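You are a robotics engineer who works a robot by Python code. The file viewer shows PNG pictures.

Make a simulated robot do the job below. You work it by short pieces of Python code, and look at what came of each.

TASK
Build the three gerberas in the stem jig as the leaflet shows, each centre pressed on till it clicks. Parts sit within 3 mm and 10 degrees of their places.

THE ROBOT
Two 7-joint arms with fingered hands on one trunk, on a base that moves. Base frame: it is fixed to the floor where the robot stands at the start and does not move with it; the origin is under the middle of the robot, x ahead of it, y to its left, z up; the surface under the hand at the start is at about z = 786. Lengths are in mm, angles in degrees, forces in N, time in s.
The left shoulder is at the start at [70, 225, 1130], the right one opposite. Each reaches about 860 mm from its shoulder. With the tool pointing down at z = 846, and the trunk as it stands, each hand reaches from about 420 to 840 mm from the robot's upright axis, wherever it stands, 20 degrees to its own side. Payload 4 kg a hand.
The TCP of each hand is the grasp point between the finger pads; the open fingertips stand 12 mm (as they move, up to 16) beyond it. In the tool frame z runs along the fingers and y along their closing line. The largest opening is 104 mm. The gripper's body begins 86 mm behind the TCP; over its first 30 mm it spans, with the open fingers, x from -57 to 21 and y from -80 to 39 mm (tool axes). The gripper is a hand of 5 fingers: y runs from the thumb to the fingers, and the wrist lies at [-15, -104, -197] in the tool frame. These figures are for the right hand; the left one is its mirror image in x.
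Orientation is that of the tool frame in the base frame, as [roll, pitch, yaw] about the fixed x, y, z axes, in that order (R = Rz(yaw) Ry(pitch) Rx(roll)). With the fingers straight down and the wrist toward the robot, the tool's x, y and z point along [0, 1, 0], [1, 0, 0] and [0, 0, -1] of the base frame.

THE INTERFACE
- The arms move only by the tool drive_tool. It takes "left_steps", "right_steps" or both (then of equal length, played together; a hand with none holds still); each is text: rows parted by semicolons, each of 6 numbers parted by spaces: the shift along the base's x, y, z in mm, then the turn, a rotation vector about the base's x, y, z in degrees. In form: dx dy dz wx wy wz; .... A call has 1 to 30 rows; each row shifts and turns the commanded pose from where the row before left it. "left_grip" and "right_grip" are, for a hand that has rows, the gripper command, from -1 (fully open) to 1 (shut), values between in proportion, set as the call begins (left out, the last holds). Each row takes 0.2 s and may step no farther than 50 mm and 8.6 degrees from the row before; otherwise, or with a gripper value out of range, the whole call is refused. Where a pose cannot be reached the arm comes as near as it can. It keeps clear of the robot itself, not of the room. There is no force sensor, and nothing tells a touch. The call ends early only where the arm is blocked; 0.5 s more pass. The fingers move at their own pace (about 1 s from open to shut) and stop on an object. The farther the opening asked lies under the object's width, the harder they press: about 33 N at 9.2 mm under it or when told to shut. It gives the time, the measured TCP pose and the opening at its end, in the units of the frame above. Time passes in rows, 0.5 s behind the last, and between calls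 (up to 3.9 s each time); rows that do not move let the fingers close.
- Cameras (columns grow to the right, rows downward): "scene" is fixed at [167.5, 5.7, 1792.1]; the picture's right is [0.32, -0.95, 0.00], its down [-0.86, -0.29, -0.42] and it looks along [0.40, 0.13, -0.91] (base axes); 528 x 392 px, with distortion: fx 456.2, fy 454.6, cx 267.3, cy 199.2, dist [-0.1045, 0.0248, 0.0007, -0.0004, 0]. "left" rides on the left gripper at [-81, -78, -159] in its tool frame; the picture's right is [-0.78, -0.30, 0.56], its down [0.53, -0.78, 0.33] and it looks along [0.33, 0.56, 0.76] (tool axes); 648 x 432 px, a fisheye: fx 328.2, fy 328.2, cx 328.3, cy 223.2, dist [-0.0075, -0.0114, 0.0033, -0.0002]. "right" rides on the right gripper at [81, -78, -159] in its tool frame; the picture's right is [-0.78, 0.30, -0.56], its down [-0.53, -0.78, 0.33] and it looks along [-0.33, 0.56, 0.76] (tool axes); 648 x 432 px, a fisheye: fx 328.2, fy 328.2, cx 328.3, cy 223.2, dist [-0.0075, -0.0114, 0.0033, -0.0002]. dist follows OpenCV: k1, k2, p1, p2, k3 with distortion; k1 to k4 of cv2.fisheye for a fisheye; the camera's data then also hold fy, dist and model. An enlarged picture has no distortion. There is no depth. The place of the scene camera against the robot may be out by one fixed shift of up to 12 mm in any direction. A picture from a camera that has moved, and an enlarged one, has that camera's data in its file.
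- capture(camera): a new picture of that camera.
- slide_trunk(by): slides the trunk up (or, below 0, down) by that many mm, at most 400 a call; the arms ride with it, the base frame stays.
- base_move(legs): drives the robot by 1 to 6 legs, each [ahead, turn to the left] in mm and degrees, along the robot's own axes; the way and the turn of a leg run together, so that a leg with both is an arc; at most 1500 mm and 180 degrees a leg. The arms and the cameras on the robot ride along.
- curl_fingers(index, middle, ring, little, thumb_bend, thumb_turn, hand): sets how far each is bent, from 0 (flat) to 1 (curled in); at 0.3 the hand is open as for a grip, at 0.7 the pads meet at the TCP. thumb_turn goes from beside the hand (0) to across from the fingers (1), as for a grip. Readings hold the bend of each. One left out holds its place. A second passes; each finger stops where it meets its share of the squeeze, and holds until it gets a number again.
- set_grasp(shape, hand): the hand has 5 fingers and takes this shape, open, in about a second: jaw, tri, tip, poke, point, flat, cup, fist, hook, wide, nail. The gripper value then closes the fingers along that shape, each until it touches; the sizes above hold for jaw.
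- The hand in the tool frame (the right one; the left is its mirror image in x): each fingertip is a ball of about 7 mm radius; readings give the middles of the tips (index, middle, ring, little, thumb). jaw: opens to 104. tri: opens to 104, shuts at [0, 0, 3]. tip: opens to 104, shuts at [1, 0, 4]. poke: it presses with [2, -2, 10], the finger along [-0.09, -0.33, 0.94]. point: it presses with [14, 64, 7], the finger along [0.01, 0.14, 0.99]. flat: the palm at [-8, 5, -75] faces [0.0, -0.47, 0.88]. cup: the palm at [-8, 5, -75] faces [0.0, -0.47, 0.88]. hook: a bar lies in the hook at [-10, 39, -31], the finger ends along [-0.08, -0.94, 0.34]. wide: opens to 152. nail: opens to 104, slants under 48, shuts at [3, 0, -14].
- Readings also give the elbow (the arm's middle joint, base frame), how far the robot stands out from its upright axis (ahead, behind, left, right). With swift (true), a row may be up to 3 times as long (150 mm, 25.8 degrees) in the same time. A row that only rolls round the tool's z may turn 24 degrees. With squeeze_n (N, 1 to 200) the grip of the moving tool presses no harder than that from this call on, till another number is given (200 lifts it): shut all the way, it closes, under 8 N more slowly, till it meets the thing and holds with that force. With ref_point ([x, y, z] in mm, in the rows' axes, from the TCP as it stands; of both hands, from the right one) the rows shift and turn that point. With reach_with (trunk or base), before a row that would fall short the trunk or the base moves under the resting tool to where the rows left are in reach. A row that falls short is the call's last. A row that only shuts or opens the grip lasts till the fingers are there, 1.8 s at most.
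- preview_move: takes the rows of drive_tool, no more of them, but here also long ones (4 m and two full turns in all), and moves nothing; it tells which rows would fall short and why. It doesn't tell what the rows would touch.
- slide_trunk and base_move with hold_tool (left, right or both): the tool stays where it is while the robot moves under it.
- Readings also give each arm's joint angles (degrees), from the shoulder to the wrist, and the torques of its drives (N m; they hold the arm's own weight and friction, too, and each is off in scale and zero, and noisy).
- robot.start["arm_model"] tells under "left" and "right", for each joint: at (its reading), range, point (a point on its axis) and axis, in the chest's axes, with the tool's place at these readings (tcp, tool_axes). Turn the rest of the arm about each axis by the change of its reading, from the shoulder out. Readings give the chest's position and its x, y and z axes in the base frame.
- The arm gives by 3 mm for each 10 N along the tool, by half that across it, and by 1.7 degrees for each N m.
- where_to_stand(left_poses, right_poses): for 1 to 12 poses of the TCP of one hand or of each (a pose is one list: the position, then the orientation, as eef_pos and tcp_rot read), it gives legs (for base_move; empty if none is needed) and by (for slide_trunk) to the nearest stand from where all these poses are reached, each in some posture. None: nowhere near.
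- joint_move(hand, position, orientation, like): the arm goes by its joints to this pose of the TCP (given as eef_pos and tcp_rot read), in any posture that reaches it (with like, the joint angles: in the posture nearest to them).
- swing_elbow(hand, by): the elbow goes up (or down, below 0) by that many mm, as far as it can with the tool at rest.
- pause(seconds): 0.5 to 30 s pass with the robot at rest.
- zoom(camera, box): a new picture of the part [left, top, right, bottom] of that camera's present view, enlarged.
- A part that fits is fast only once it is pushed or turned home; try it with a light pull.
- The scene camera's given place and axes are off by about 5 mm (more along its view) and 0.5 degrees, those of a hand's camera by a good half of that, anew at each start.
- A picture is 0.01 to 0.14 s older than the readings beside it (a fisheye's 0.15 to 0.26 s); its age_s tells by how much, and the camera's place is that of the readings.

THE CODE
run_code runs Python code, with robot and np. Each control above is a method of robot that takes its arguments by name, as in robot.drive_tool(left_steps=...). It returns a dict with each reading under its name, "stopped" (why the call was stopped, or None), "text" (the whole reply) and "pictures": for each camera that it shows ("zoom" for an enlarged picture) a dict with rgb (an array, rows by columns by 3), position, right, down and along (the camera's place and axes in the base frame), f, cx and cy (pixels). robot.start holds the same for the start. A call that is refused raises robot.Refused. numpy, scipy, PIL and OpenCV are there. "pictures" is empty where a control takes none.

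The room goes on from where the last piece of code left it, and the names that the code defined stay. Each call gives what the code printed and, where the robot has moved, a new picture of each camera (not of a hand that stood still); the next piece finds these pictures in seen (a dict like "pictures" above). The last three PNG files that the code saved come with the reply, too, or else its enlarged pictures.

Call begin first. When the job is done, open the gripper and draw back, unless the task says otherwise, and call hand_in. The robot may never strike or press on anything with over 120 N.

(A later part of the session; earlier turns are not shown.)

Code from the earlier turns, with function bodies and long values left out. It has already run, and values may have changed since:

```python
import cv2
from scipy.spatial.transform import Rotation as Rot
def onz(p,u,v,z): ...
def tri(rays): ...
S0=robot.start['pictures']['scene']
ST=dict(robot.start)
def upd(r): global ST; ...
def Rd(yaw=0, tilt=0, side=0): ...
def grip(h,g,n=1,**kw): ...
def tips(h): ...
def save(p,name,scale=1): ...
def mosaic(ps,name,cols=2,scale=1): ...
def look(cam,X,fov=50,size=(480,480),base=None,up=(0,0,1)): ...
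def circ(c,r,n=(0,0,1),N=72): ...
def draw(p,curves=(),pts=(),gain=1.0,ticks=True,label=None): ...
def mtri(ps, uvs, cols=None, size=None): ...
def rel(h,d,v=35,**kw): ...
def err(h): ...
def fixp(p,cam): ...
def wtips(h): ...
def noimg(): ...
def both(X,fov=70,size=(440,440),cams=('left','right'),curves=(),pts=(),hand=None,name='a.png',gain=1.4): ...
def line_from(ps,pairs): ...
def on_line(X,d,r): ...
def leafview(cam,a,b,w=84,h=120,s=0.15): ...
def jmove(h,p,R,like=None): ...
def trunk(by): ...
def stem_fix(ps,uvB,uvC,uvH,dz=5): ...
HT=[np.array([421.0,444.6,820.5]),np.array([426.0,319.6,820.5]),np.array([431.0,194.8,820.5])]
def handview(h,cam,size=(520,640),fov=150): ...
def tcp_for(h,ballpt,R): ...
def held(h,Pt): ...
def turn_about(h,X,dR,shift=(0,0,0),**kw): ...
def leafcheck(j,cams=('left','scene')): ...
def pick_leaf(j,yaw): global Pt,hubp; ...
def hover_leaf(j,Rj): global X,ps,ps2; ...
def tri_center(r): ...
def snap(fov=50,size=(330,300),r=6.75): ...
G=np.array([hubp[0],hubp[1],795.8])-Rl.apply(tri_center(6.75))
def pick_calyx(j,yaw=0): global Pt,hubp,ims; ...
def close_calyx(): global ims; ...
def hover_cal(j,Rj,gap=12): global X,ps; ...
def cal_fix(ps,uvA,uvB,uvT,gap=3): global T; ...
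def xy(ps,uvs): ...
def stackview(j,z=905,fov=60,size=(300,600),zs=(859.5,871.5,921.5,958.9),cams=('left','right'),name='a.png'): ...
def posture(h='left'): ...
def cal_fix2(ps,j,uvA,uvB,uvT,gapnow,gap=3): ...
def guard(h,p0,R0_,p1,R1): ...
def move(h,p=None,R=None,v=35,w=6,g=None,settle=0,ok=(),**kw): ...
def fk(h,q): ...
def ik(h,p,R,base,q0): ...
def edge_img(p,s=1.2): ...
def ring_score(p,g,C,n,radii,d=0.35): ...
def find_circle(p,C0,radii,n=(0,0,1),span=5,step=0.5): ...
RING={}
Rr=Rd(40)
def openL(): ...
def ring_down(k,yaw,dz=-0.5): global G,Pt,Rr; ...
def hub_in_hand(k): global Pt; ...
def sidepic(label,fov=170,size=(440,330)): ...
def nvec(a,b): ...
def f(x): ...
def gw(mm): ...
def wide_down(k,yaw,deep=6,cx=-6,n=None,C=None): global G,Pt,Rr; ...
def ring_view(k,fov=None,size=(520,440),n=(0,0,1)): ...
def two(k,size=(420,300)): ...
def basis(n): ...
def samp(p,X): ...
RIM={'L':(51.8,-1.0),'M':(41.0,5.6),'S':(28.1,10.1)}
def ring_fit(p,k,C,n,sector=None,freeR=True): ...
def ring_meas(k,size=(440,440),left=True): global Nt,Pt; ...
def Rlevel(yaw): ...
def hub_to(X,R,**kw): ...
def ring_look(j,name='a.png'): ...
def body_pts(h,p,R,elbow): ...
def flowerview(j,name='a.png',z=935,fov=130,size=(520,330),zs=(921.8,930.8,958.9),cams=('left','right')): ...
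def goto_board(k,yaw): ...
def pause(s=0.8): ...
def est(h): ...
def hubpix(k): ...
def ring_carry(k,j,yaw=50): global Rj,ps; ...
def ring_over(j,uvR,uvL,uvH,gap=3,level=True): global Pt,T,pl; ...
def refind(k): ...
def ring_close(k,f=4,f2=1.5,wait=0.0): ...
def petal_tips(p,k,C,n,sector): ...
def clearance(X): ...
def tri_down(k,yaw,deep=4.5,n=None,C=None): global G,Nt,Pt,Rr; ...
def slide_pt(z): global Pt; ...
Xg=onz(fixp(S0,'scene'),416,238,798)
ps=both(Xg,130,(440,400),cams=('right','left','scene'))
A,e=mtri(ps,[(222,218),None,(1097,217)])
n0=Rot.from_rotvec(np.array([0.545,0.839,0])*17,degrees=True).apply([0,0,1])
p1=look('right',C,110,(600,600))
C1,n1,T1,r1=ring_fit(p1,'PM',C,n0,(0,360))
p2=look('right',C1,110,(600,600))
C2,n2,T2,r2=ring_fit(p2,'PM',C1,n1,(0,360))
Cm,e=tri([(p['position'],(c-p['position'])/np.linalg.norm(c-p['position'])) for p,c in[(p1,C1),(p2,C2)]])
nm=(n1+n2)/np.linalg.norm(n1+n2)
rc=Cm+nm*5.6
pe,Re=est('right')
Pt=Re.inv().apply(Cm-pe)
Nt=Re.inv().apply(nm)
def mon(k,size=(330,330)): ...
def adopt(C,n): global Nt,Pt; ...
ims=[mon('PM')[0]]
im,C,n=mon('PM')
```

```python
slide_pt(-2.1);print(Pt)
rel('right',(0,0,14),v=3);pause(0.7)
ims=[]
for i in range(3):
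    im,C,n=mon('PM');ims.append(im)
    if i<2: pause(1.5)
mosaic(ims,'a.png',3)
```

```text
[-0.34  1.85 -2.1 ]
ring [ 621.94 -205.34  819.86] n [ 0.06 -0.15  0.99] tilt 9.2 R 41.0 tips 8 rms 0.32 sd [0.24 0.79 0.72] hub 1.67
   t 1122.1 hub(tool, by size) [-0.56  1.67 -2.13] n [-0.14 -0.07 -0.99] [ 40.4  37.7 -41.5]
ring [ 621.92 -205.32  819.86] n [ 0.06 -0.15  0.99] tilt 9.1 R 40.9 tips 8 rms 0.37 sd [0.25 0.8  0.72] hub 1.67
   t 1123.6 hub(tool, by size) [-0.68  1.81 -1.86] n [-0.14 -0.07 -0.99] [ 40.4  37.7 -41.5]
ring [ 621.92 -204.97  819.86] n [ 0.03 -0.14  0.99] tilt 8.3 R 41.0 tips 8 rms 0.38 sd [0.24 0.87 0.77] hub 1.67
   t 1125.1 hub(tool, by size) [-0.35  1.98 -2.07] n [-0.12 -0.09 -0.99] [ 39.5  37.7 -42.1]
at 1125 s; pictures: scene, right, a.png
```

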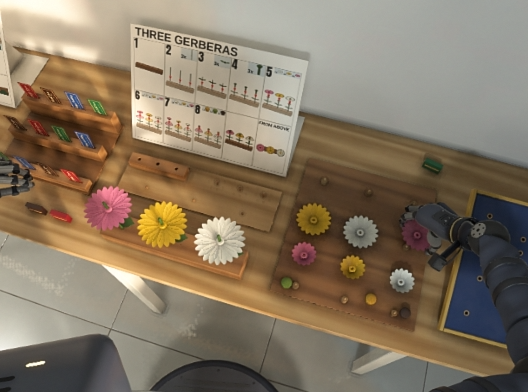

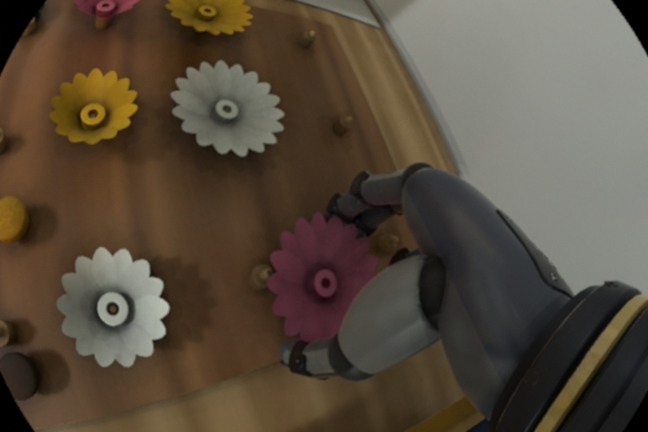

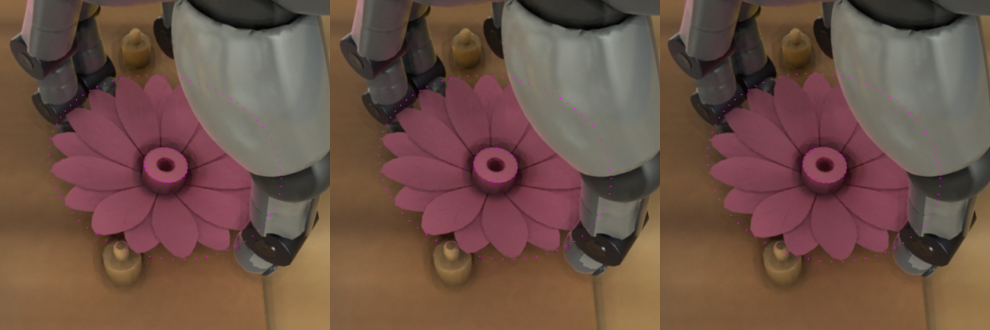

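```python
Nt=np.array([-0.13,-0.08,-0.988]);Nt/=np.linalg.norm(Nt)
ring_carry('PM',0,50)
```

```text
ring [483.29 435.07 989.37] n [0.   0.04 1.  ] tilt 2.1 R 41.2 tips 8 rms 0.24 sd [0.22 0.78 0.69] hub 1.64
[80.8, -5.5, -87.4, 75.0, 51.9, -73.3, 46.7] [[9.1, 40.8, 4.2], [-8.6, 37.7, 4.3], [-1.1, -42.3, 2.5]]
at 1134 s; pictures: scene, right, a.png
```

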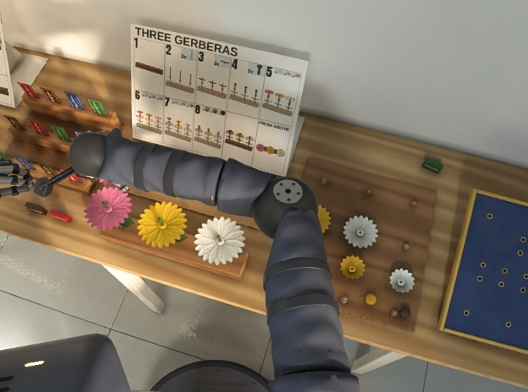

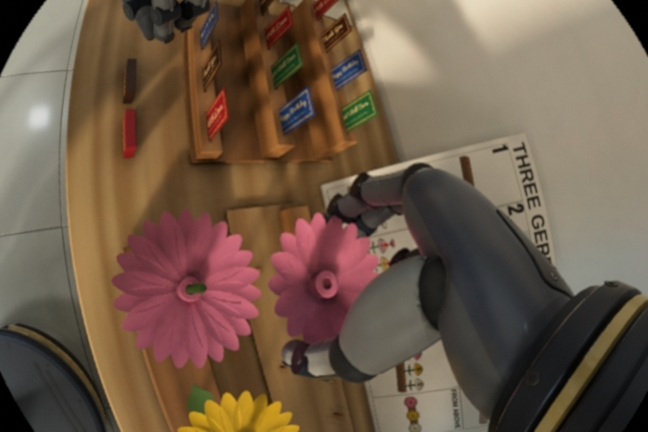

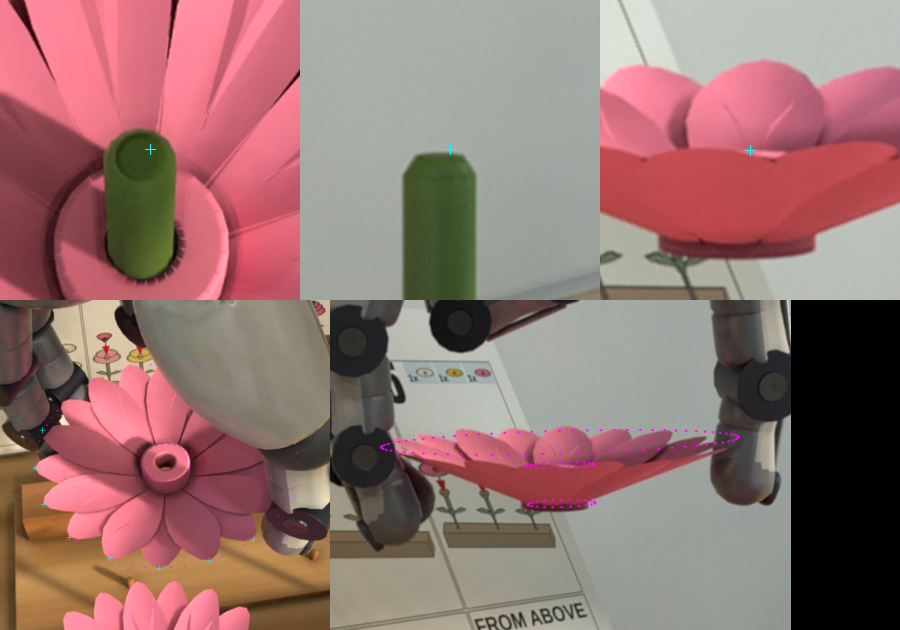

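```python
pl=ring_over(0,(139,156),(439,155),(737,158),gap=3,level=False)
```

```text
tip [420.91 445.34 958.53] [0.28 0.28] hub [484.51 435.16 988.31] [ 1.22  0.09 -1.06] [0.36 0.36]
hub in own view [-1.15  0.14  0.  ] 1.53 hub-tip [-1.19  0.21 11.82]
at 1136 s; pictures: scene, right, a.png
```

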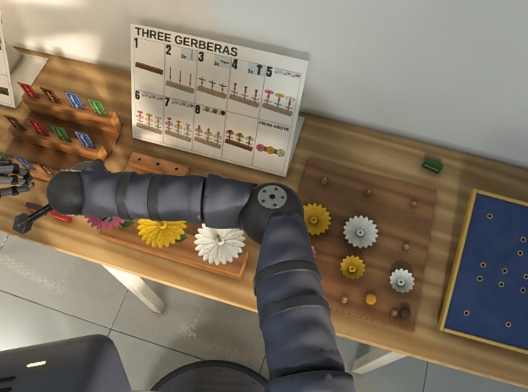

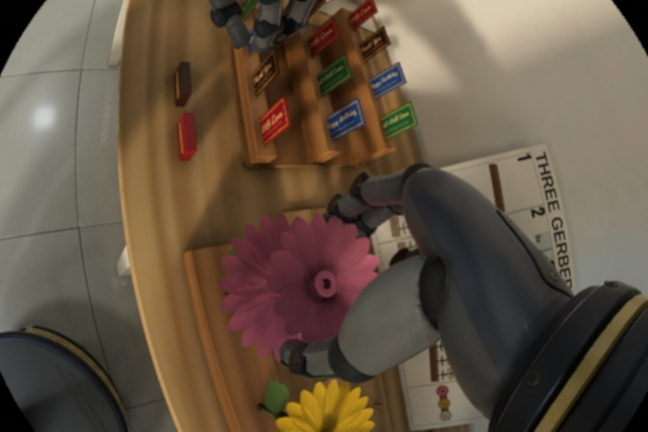

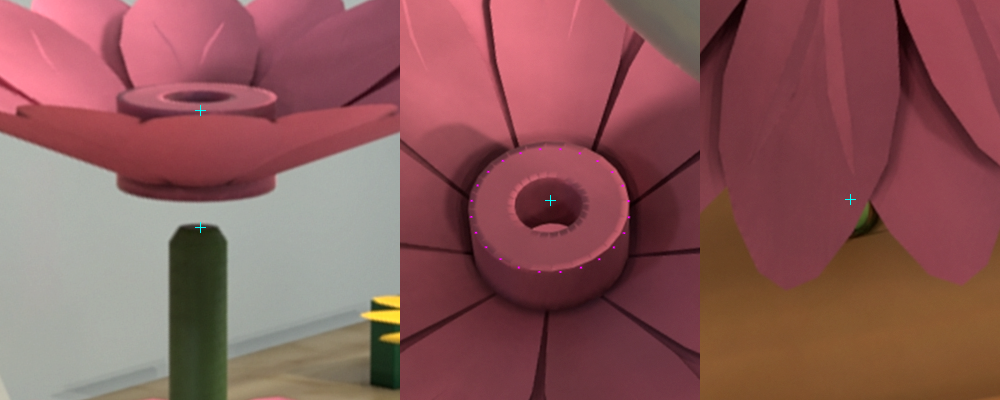

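```python
rel('right',(0.3,-0.3,-13),v=2.5,settle=1);pause(0.5);pl=ring_look(0);print(err('right'))
```

```text
hub in own view [-0.72  0.09  0.  ] 1.67 hub-tip [ 0.07  0.07 -1.57]
[ 0.8   0.43 -0.77 -0.03  0.01  0.04]
at 1138 s; pictures: scene, right, a.png
```

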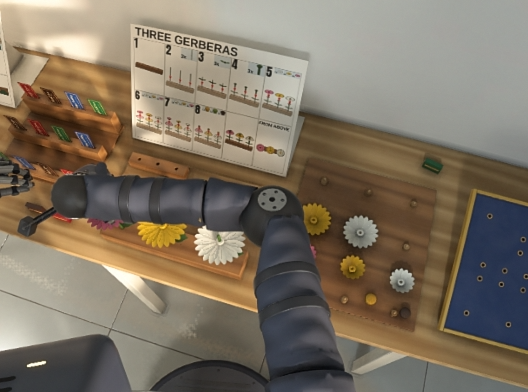

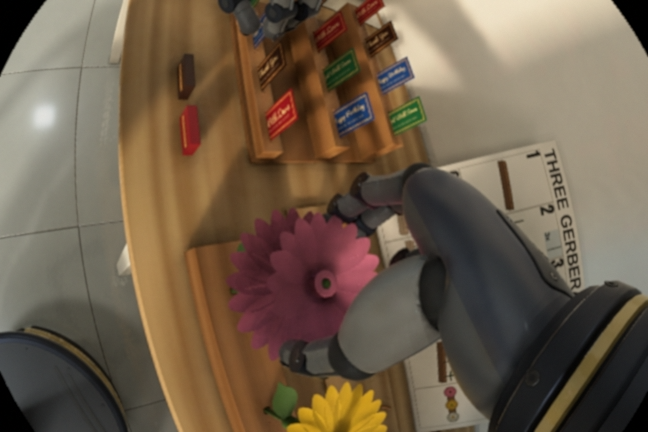

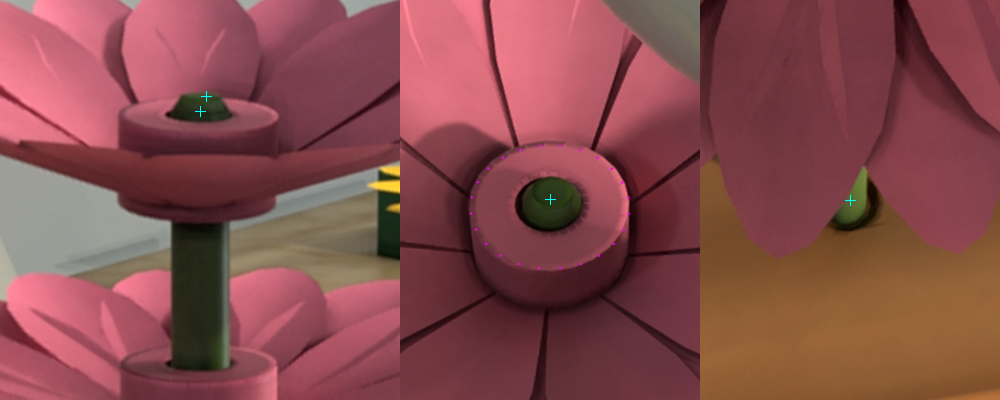

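```python
rel('right',(0,0,-9),v=3,settle=1);pause(0.5);print(wtips('right')[[0,1,4]],held('right',Pt))
p=look('left',[HT[0][0],HT[0][1],945],130,(780,400));save(draw(p,gain=1.3),'a.png')
```

```text
[[437.93 480.43 938.3 ]
 [449.41 465.73 940.92]
 [391.17 411.94 946.73]] [421.98 445.43 947.85]
at 1140 s; pictures: scene, right, a.png
```

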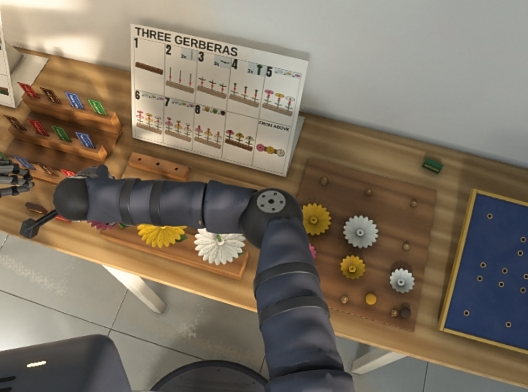

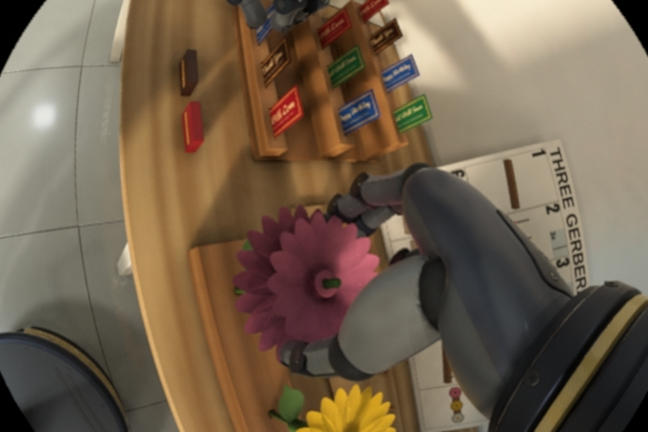

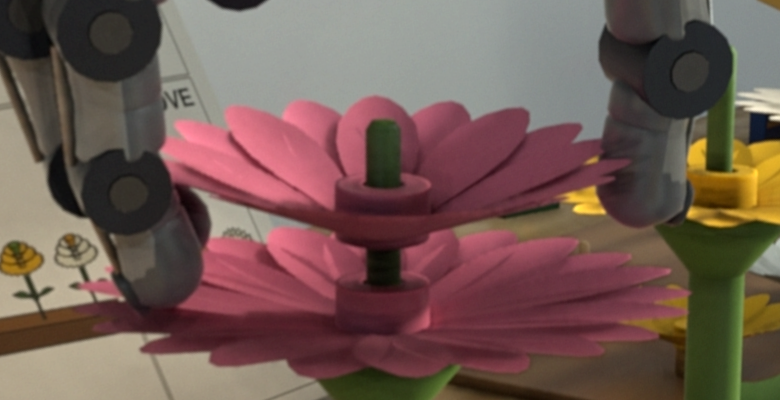

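```python
rel('right',(0,0,2.5),v=3)
grip('right',-1,squeeze_n=200);print(tips('right')[[0,1,4]].tolist())
rel('right',(0,0,25),v=6);rel('right',(0,0,35),v=20);pause(0.5)
ps=flowerview(0,zs=(921.8,930.8,939.8,958.9))
```

```text
[[9.2, 58.5, 3.4], [-9.2, 58.8, 3.5], [-0.3, -59.4, 1.7]]
at 1145 s; pictures: scene, right, a.png
```

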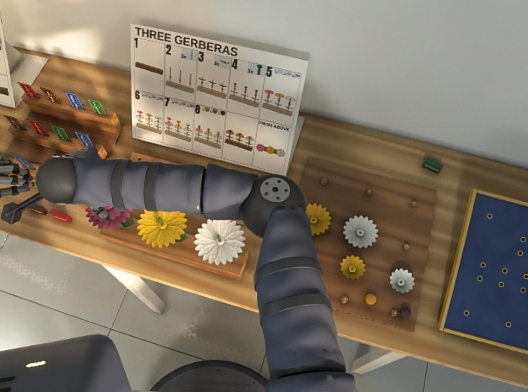

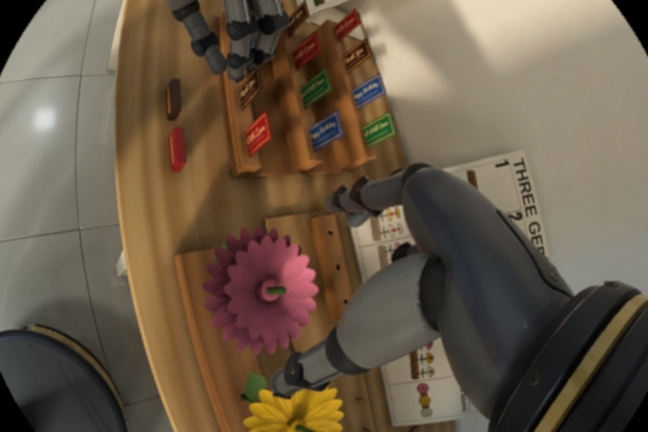

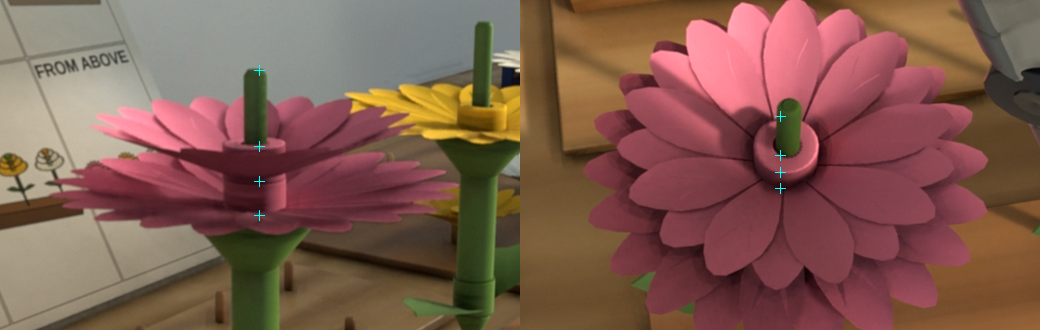

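```python
goto_board('YM',45);pause();refind('YM');tri_down('YM',45,deep=11.5)
im,C,n=mon('YM',(500,500));save(im,'a.png');print(Pt,wtips('right')[[0,1,4]])
```

```text
refind [0.76 1.02 0.  ] 1.7 [-0.34  0.34 -0.49  0.05  0.05  0.07]
ring [586.03  32.62 807.7 ] n [-0.02  0.01  1.  ] tilt 1.3 R 40.4 tips 7 rms 0.15 sd [0.19 0.94 0.8 ] hub 1.69
   t 1158.0 hub(tool, by size) [-0.32 -0.33 -0.3 ] n [ 0.02 -0.01 -1.  ] [ 54.2  54.2 -55.3]
[-0.07  0.36 -2.76] [[619.82  77.59 801.1 ]
 [632.56  64.87 800.69]
 [548.82  -6.26 801.98]]
at 1158 s; pictures: scene, right, a.png
```

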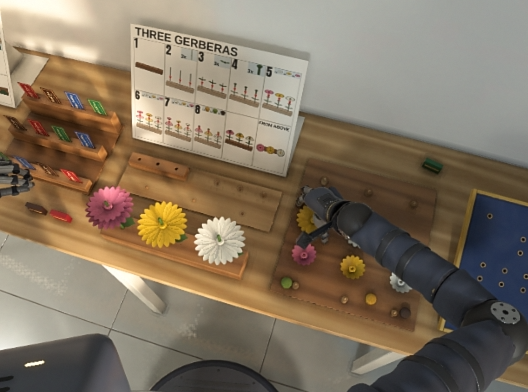

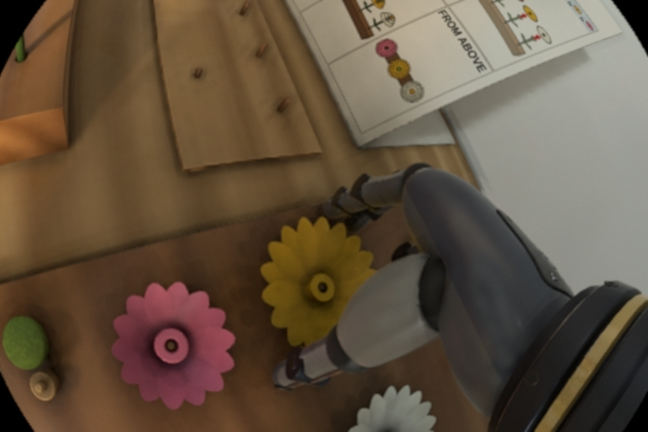

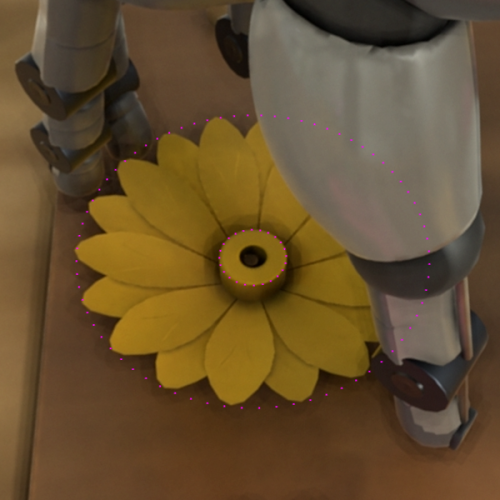

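```python
rel('right',(-1.2,-1.2,-1),v=2,settle=1)
def ring_grab(k,g,f=4,up=12):
    grip('right',g,squeeze_n=f);pause(0.7);print(tips('right')[[0,1,4]].tolist())
    a,C,n=mon(k)
    if C is not None: adopt(C,n)
    rel('right',(0,0,up),v=2);pause(0.6);b,C,n=mon(k)
    if C is not None: adopt(C,n)
    pause(2);c,C,n=mon(k)
    if C is not None: adopt(C,n)
    mosaic([a,b,c],'a.png',3)
ring_grab('YM',0)
```

```text
[[9.2, 41.3, 4.2], [-9.1, 38.2, 4.2], [0.0, -41.3, 2.9]]
ring [589.1   32.86 806.7 ] n [ 0.05 -0.02  1.  ] tilt 3.1 R 41.2 tips 7 rms 0.15 sd [0.19 0.77 0.65] hub 1.67
   t 1160.4 hub(tool, by size) [-0.44  1.41 -3.51] n [-0.05  0.02 -1.  ] [ 41.3  38.2 -41.3]
ring [589.31  32.46 818.54] n [ 0.05 -0.02  1.  ] tilt 3.4 R 41.4 tips 7 rms 0.1 sd [0.19 0.74 0.63] hub 1.66
   t 1162.5 hub(tool, by size) [-0.6   1.48 -4.24] n [-0.05  0.02 -1.  ] [ 41.3  38.2 -41.3]
ring [589.28  32.52 818.54] n [ 0.05 -0.03  1.  ] tilt 3.4 R 41.4 tips 7 rms 0.09 sd [0.19 0.75 0.62] hub 1.65
   t 1164.5 hub(tool, by size) [-0.56  1.5  -4.23] n [-0.06  0.02 -1.  ] [ 41.3  38.2 -41.3]
at 1165 s; pictures: scene, right, a.png
```

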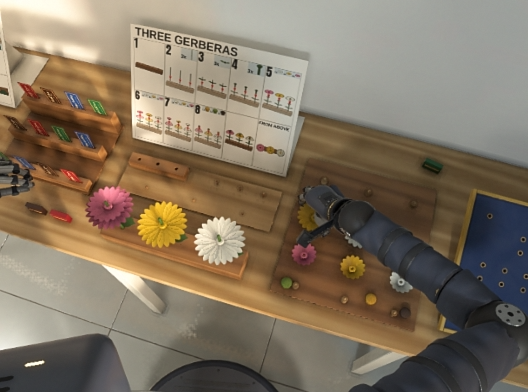

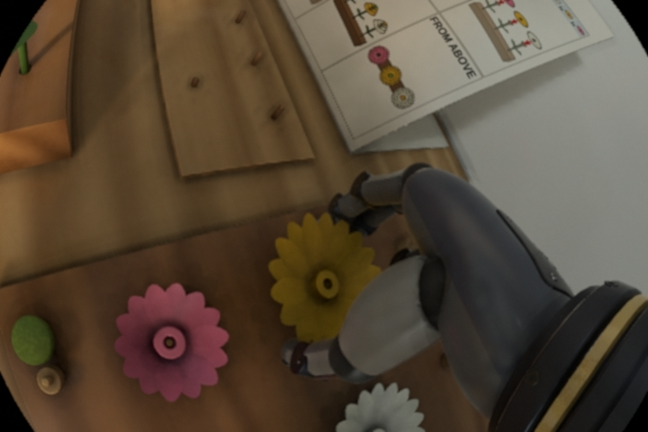

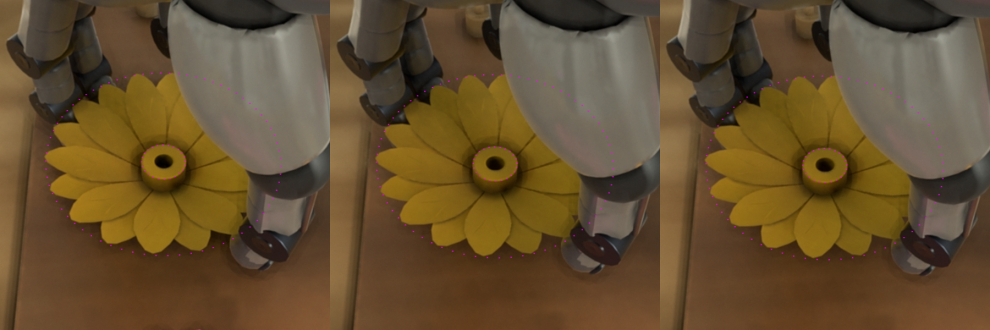

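```python
slide_pt(-3.7);ring_carry('YM',1,45)
```

```text
ring [488.82 313.97 988.36] n [0.07 0.02 1.  ] tilt 4.0 R 41.9 tips 7 rms 0.14 sd [0.21 0.61 0.59] hub 1.61
[75.7, 18.6, -85.1, 104.9, 43.3, -74.8, 57.7] [[9.2, 41.3, 4.2], [-9.1, 38.2, 4.2], [0.0, -41.3, 2.9]]
at 1171 s; pictures: scene, right, a.png
```

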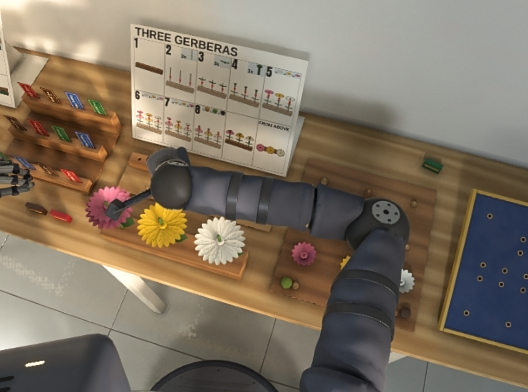

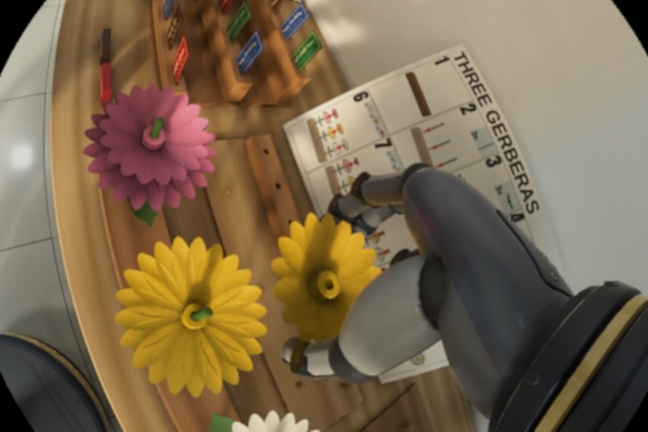

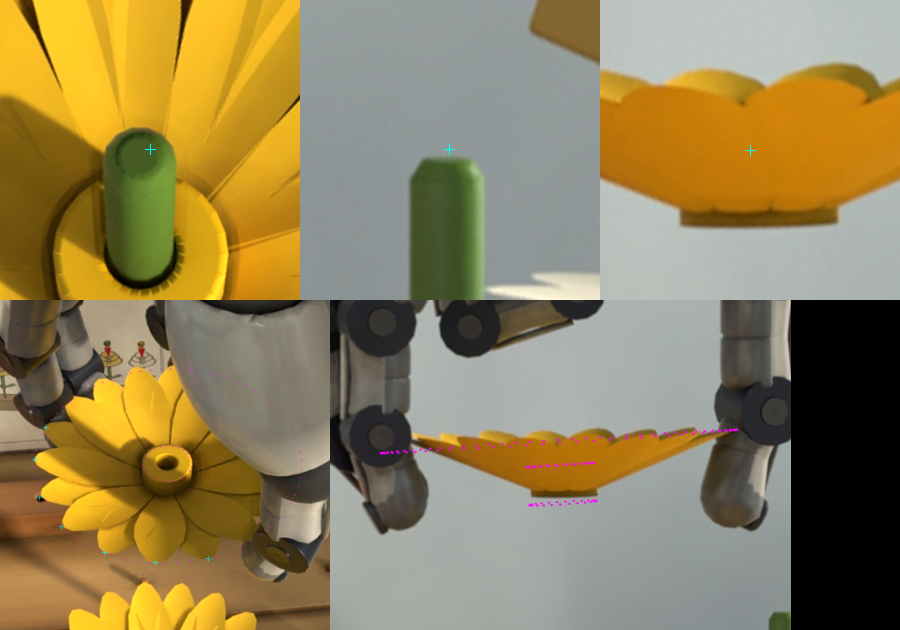

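```python
pl=ring_over(1,(139,154),(447,159),(757,134),gap=3,level=False)
```

```text
tip [426.33 319.83 958.25] [0.04 0.04] hub [487.7  314.1  989.88] [-1.11  0.13  1.52] [0.11 0.11]
hub in own view [ 0.17 -0.09  0.  ] 1.59 hub-tip [ 0.37 -0.1  12.14]
at 1173 s; pictures: scene, right, a.png
```

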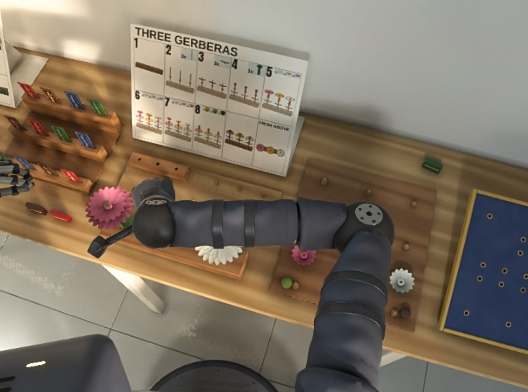

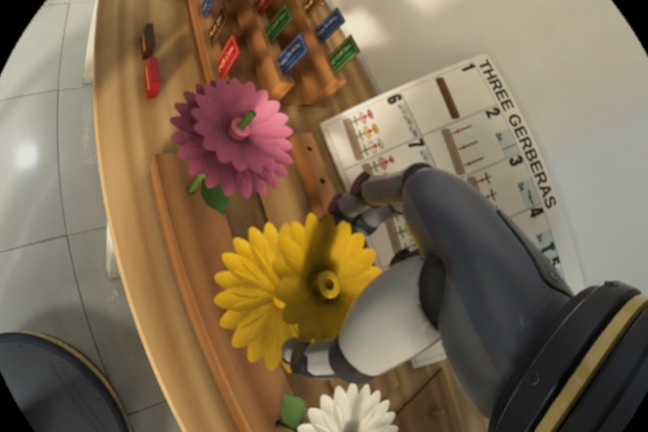

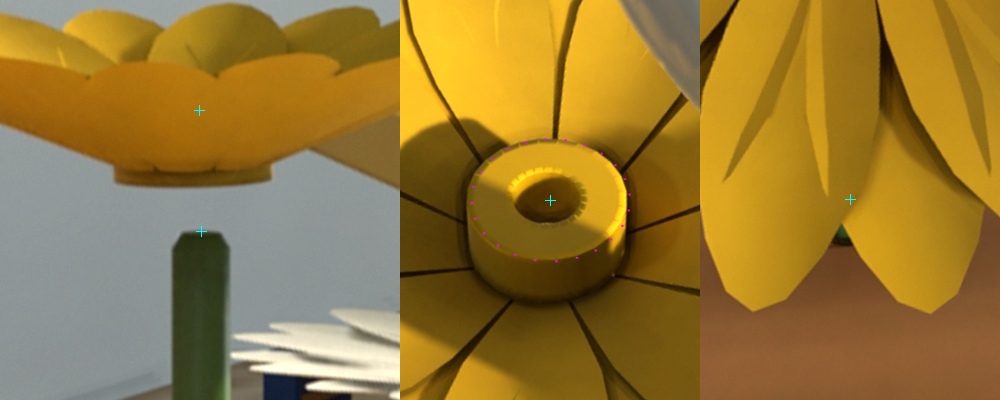

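```python
rel('right',(-0.7,-0.4,-2),v=2.5);rel('right',(0,0,-13),v=2.5,settle=1);pause(0.5);pl=ring_look(1);print(err('right'))
```

```text
hub in own view [ 0.7  -0.06  0.  ] 1.49 hub-tip [ 0.09  0.01 -3.18]
[ 0.08  0.86 -0.55 -0.05 -0.09 -0.05]
at 1176 s; pictures: scene, right, a.png
```

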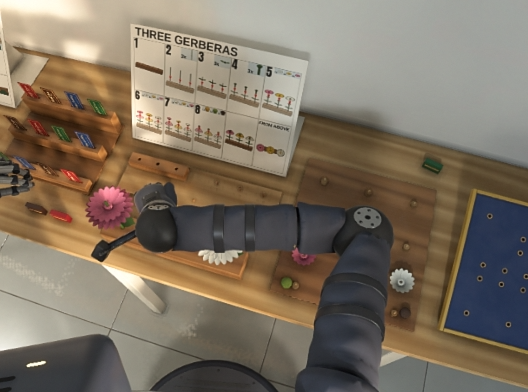

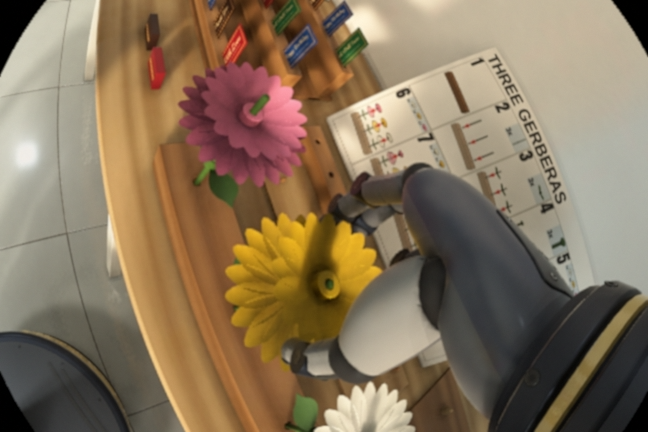

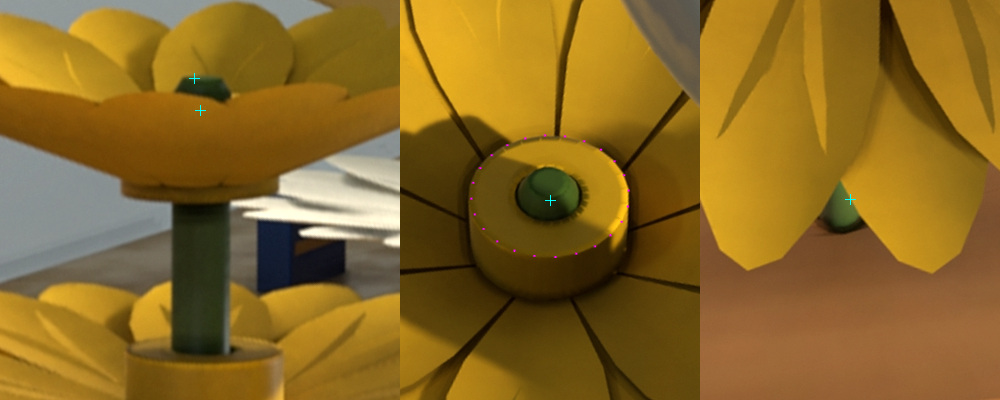

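```python
def ring_release(j,zmin,g=-1,zs=(921.8,930.8,939.8,958.9)):
    dz=zmin-wtips('right')[[0,1,4],2].min();print('dz',dz)
    if dz<-1: rel('right',(0,0,dz),v=3,settle=1)
    p=look('left',[HT[j][0],HT[j][1],945],130,(520,330))
    grip('right',g,squeeze_n=200);print(tips('right')[[0,1,4]].tolist())
    rel('right',(0,0,25),v=6);rel('right',(0,0,35),v=20);pause(0.5)
    ps=flowerview(j,zs=zs,name=None);pts=[[HT[j][0],HT[j][1],k] for k in zs]
    mosaic([draw(p,gain=1.3)]+[draw(q,pts=pts,gain=1.3) for q in ps],'a.png',2);return ps
ps=ring_release(1,940)
```

```text
dz -5.813930379349017
[[8.4, 54.0, 4.6], [-8.5, 59.2, 4.3], [0.4, -60.8, 2.0]]
at 1181 s; pictures: scene, right, a.png
```

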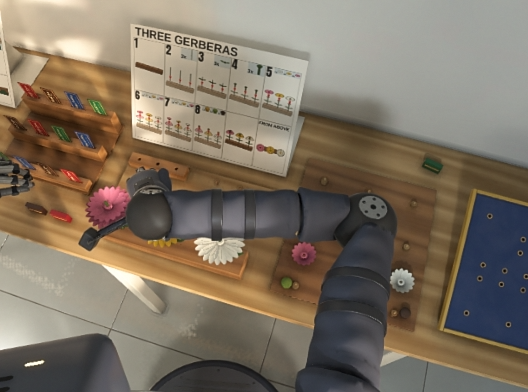

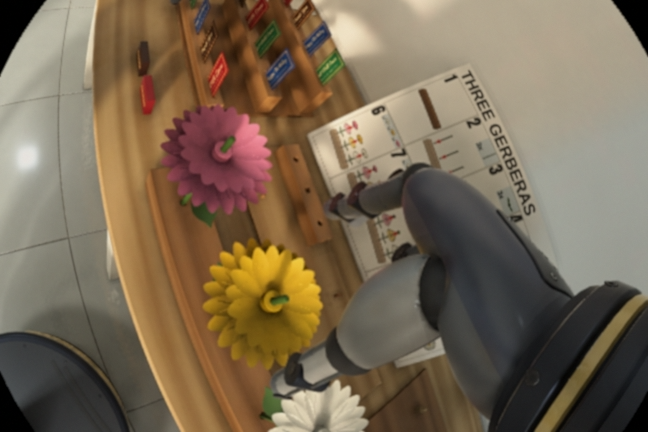

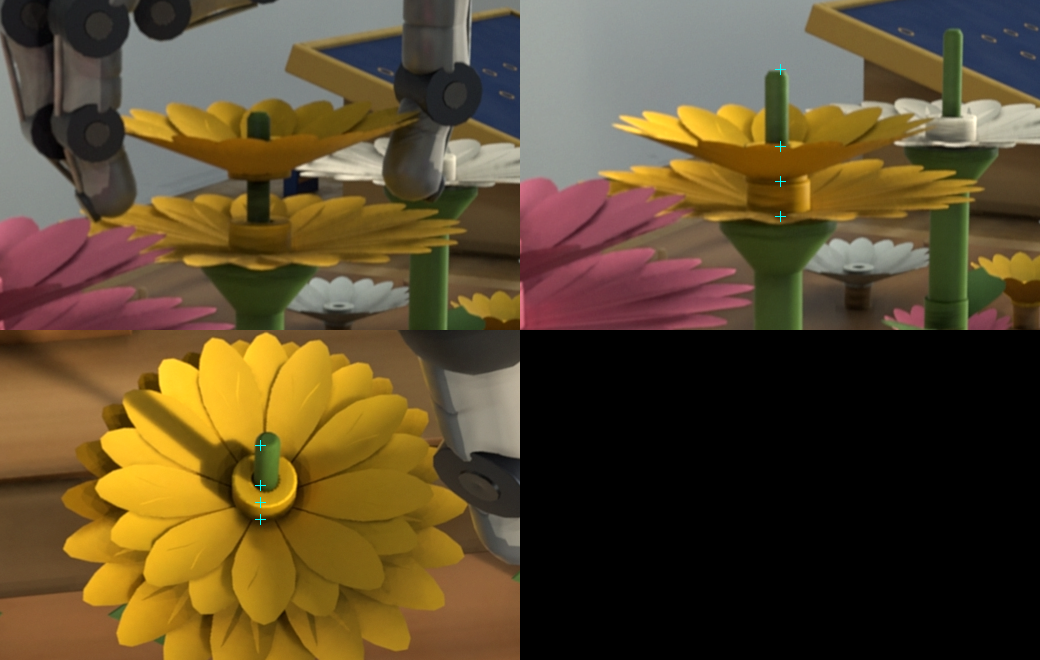

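```python
goto_board('WM',42);pause();refind('WM');tri_down('WM',42,deep=12)
im,C,n=mon('WM',(500,500));save(im,'a.png');print(Pt,wtips('right')[[0,1,4]])
```

```text
refind [-0.65  1.11  0.  ] 1.7 [ 0.3  -0.88  0.07 -0.11 -0.19  0.07]
Traceback (most recent call last):
  File "code160", line 1, in <module>
    goto_board('WM',42);pause();refind('WM');tri_down('WM',42,deep=12)
                                             ~~~~~~~~^^^^^^^^^^^^^^^^^
  File "code140", line 15, in tri_down
    move('right',q,Rr,v=25);pause(0.5);move('right',G+n*25,Rr,v=15);pause(0.5);t=tips('right');assert min(t[0,1],t[1,1],-t[4,1])>r+9,t
                                                                                                      ^^^^^^^^^^^^^^^^^^^^^^^^^^^^^^
AssertionError: [[  9.2  49.8   6.1]
 [ -9.2  54.6   4.2]
 [-24.1  -7.  -55.1]
 [-36.1  -7.9 -61.3]
 [ -0.5 -55.4   3.2]]
at 1191 s; pictures: scene, right, 2599_zoom.png
```

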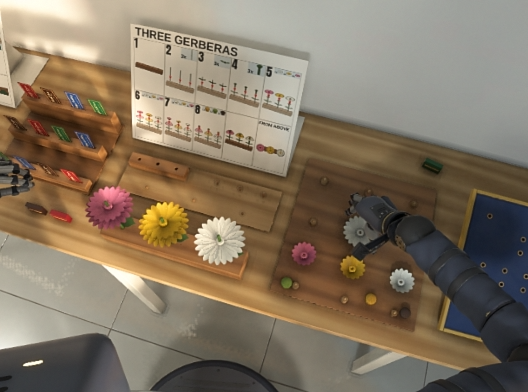

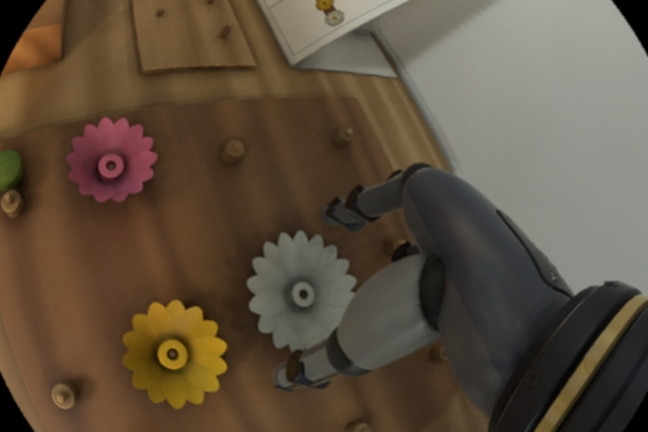

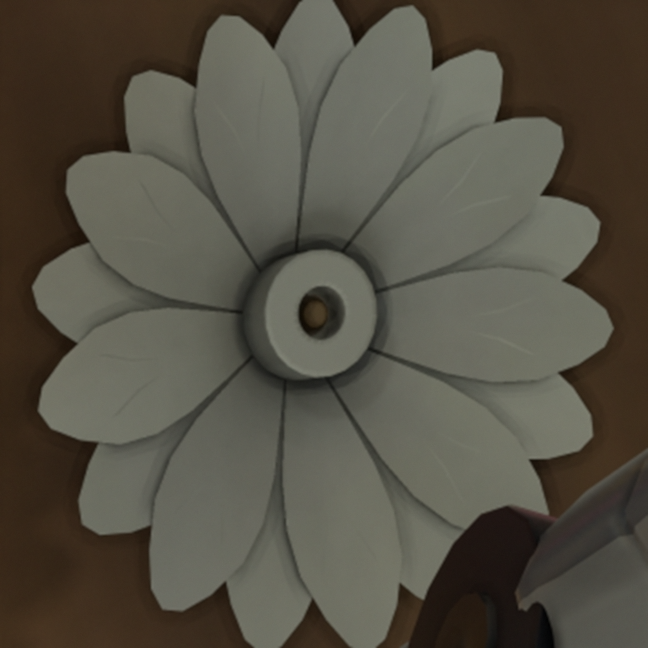

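```python
rel('right',(0,0,20),v=10)
upd(robot.set_grasp(shape='tri',hand='right'));print(tips('right').tolist())
grip('right',1-2*94/104,squeeze_n=200);pause(0.5);print(tips('right').tolist());print({k:v for k,v in ST.items() if 'right' in k and ('bend' in k or 'open' in k or 'finger' in k)});noimg()
```

```text
[[7.2, 54.2, 3.8], [-8.9, 59.5, 4.4], [-24.1, -7.0, -55.1], [-36.1, -7.9, -61.3], [0.2, -59.0, 2.1]]
[[7.2, 54.2, 3.8], [-8.9, 54.6, 4.2], [-25.1, -7.3, -56.7], [-37.2, -8.2, -61.6], [-0.2, -54.7, 2.5]]
{'right_opening': 93.2, 'right_bend': [0.34, 0.34, 0.95, 0.96, 0.35, 0.98], 'right_fingertips': [[7.2, 54.2, 3.8], [-8.9, 54.6, 4.2], [-25.1, -7.3, -56.7], [-37.2, -8.2, -61.6], [-0.2, -54.7, 2.5]]}
at 1194 s; pictures: scene, right, a.png
```

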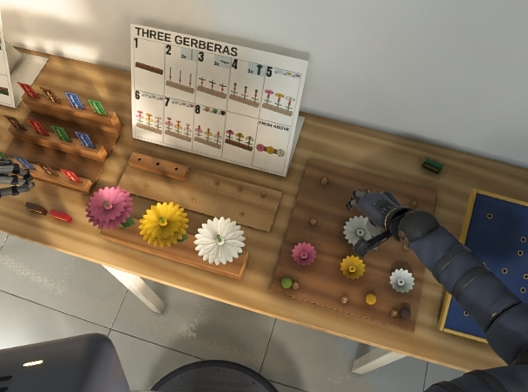

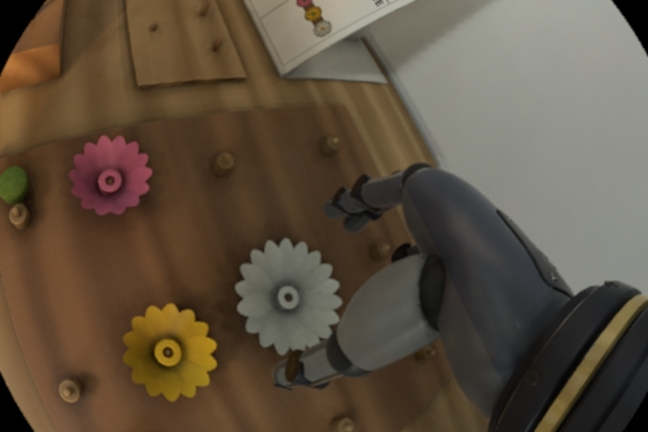

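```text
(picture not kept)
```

```python
n=np.array([0,0,1.]);G=G+Rr.apply([0,-1.2,0])
move('right',G+n*10,Rr,v=8);pause(0.5);move('right',G,Rr,v=5);pause()
pe,Re=est('right');Pt=Re.inv().apply(RING['WM']-pe);Nt=Rr.inv().apply(n)
im,C,n=mon('WM',(500,500));save(im,'a.png');print(Pt,wtips('right')[[0,1,4]])
```

```text
ring [591.19 -78.52 807.7 ] n [ 0.01 -0.01  1.  ] tilt 0.9 R 41.1 tips 6 rms 0.05 sd [0.24 1.1  0.74] hub 1.68
   t 1196.9 hub(tool, by size) [ 0.48  0.02 -3.16] n [-0.02 -0.   -1.  ] [ 54.2  54.6 -54.7]
[ 0.13  0.57 -2.74] [[ 626.72  -37.31  801.12]
 [ 637.77  -49.02  800.72]
 [ 550.63 -115.57  802.5 ]]
at 1197 s; pictures: scene, right, a.png
```

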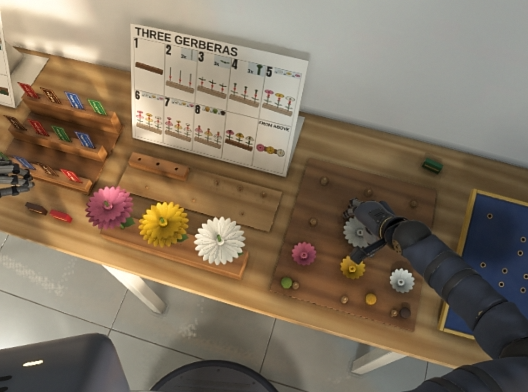

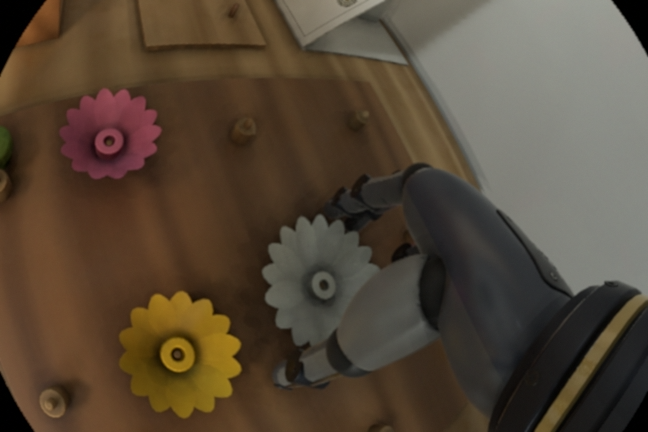

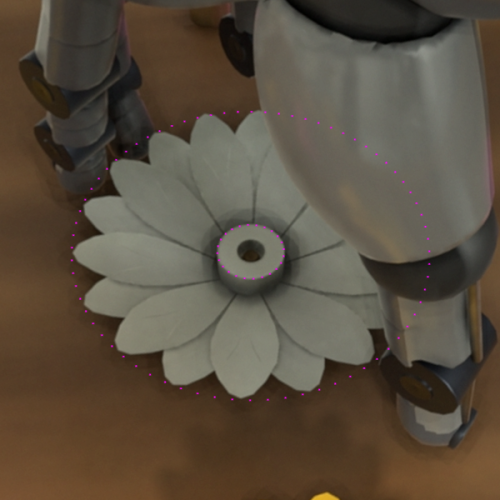

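```python
rel('right',Rr.apply([0.8,-1.3,0.3]),v=2,settle=1);ring_grab('WM',0)
```

```text
[[8.7, 42.6, 4.0], [-8.6, 39.3, 4.9], [-0.2, -40.4, 3.3]]
ring [592.97 -78.84 807.03] n [ 0.05 -0.03  1.  ] tilt 3.4 R 41.6 tips 6 rms 0.09 sd [0.27 0.98 0.71] hub 1.66
   t 1199.4 hub(tool, by size) [-0.08  1.97 -5.12] n [-0.06  0.01 -1.  ] [ 42.6  39.3 -40.4]
ring [592.95 -78.27 819.  ] n [ 0.05 -0.04  1.  ] tilt 3.4 R 41.7 tips 6 rms 0.07 sd [0.26 0.97 0.7 ] hub 1.63
   t 1201.4 hub(tool, by size) [ 0.17  1.72 -5.17] n [-0.06  0.01 -1.  ] [ 42.6  39.3 -40.4]
ring [592.59 -78.11 818.83] n [ 0.05 -0.05  1.  ] tilt 3.9 R 41.8 tips 6 rms 0.09 sd [0.26 0.97 0.7 ] hub 1.63
   t 1203.4 hub(tool, by size) [ 0.76  1.4  -5.51] n [-0.07  0.   -1.  ] [ 41.8  39.3 -40.5]
at 1203 s; pictures: scene, right, a.png
```

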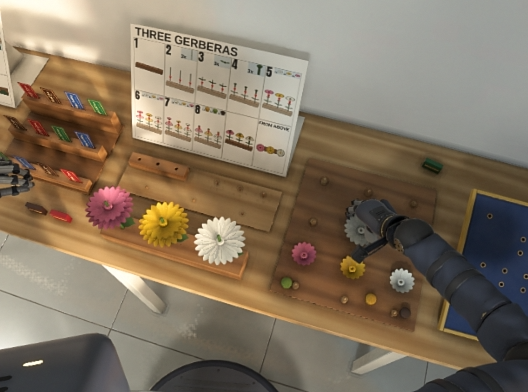

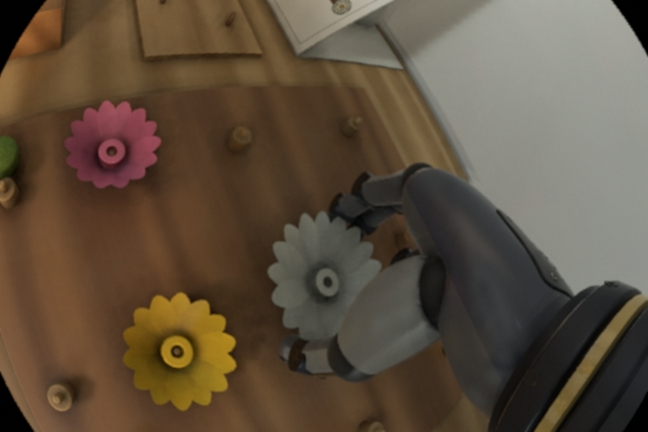

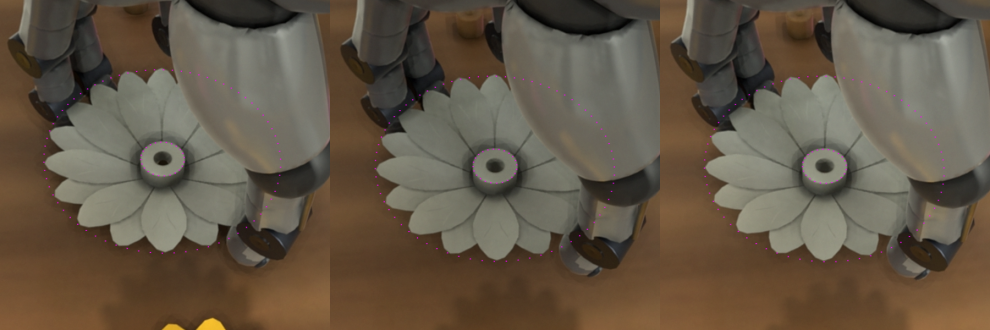

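```python
ims=[]
for i in range(2):
    pause(1.5);im,C,n=mon('WM');adopt(C,n);ims.append(im)
mosaic(ims,'a.png',2)
```

```text
ring [593.27 -78.43 818.83] n [ 0.05 -0.03  1.  ] tilt 3.2 R 41.8 tips 6 rms 0.06 sd [0.26 0.96 0.69] hub 1.62
   t 1204.9 hub(tool, by size) [ 0.09  1.67 -5.54] n [-0.06  0.01 -1.  ] [ 41.8  39.3 -40.1]
ring [593.28 -78.45 818.83] n [ 0.04 -0.03  1.  ] tilt 3.2 R 41.8 tips 6 rms 0.07 sd [0.26 0.97 0.69] hub 1.62
   t 1206.4 hub(tool, by size) [ 0.06  1.67 -5.52] n [-0.05  0.01 -1.  ] [ 41.8  39.3 -40.1]
at 1206 s; pictures: scene, a.png
```

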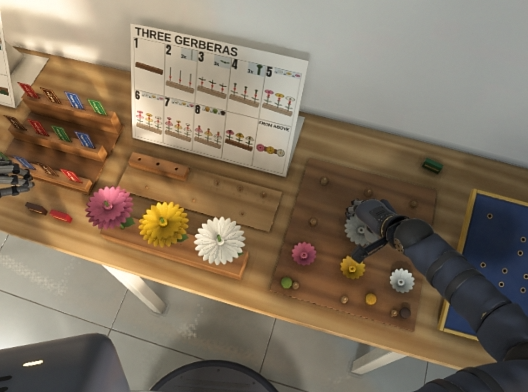

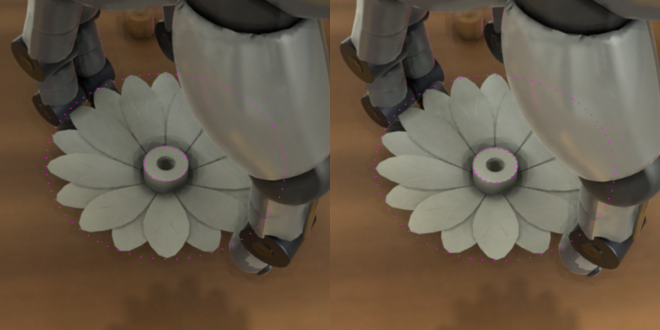

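```python
slide_pt(-5.4);Nt=np.array([-0.02,0.01,-1.0]);ring_carry('WM',2,40)
```

```text
ring [496.81 186.37 988.7 ] n [ 0.14 -0.04  0.99] tilt 8.3 R 42.3 tips 6 rms 0.14 sd [0.29 0.74 0.59] hub 1.52
[71.6, 41.4, -81.1, 121.9, 45.0, -73.1, 57.0] [[9.3, 41.5, 3.2], [-9.2, 38.0, 4.2], [0.2, -37.6, 3.0]]
at 1213 s; pictures: scene, right, a.png
```

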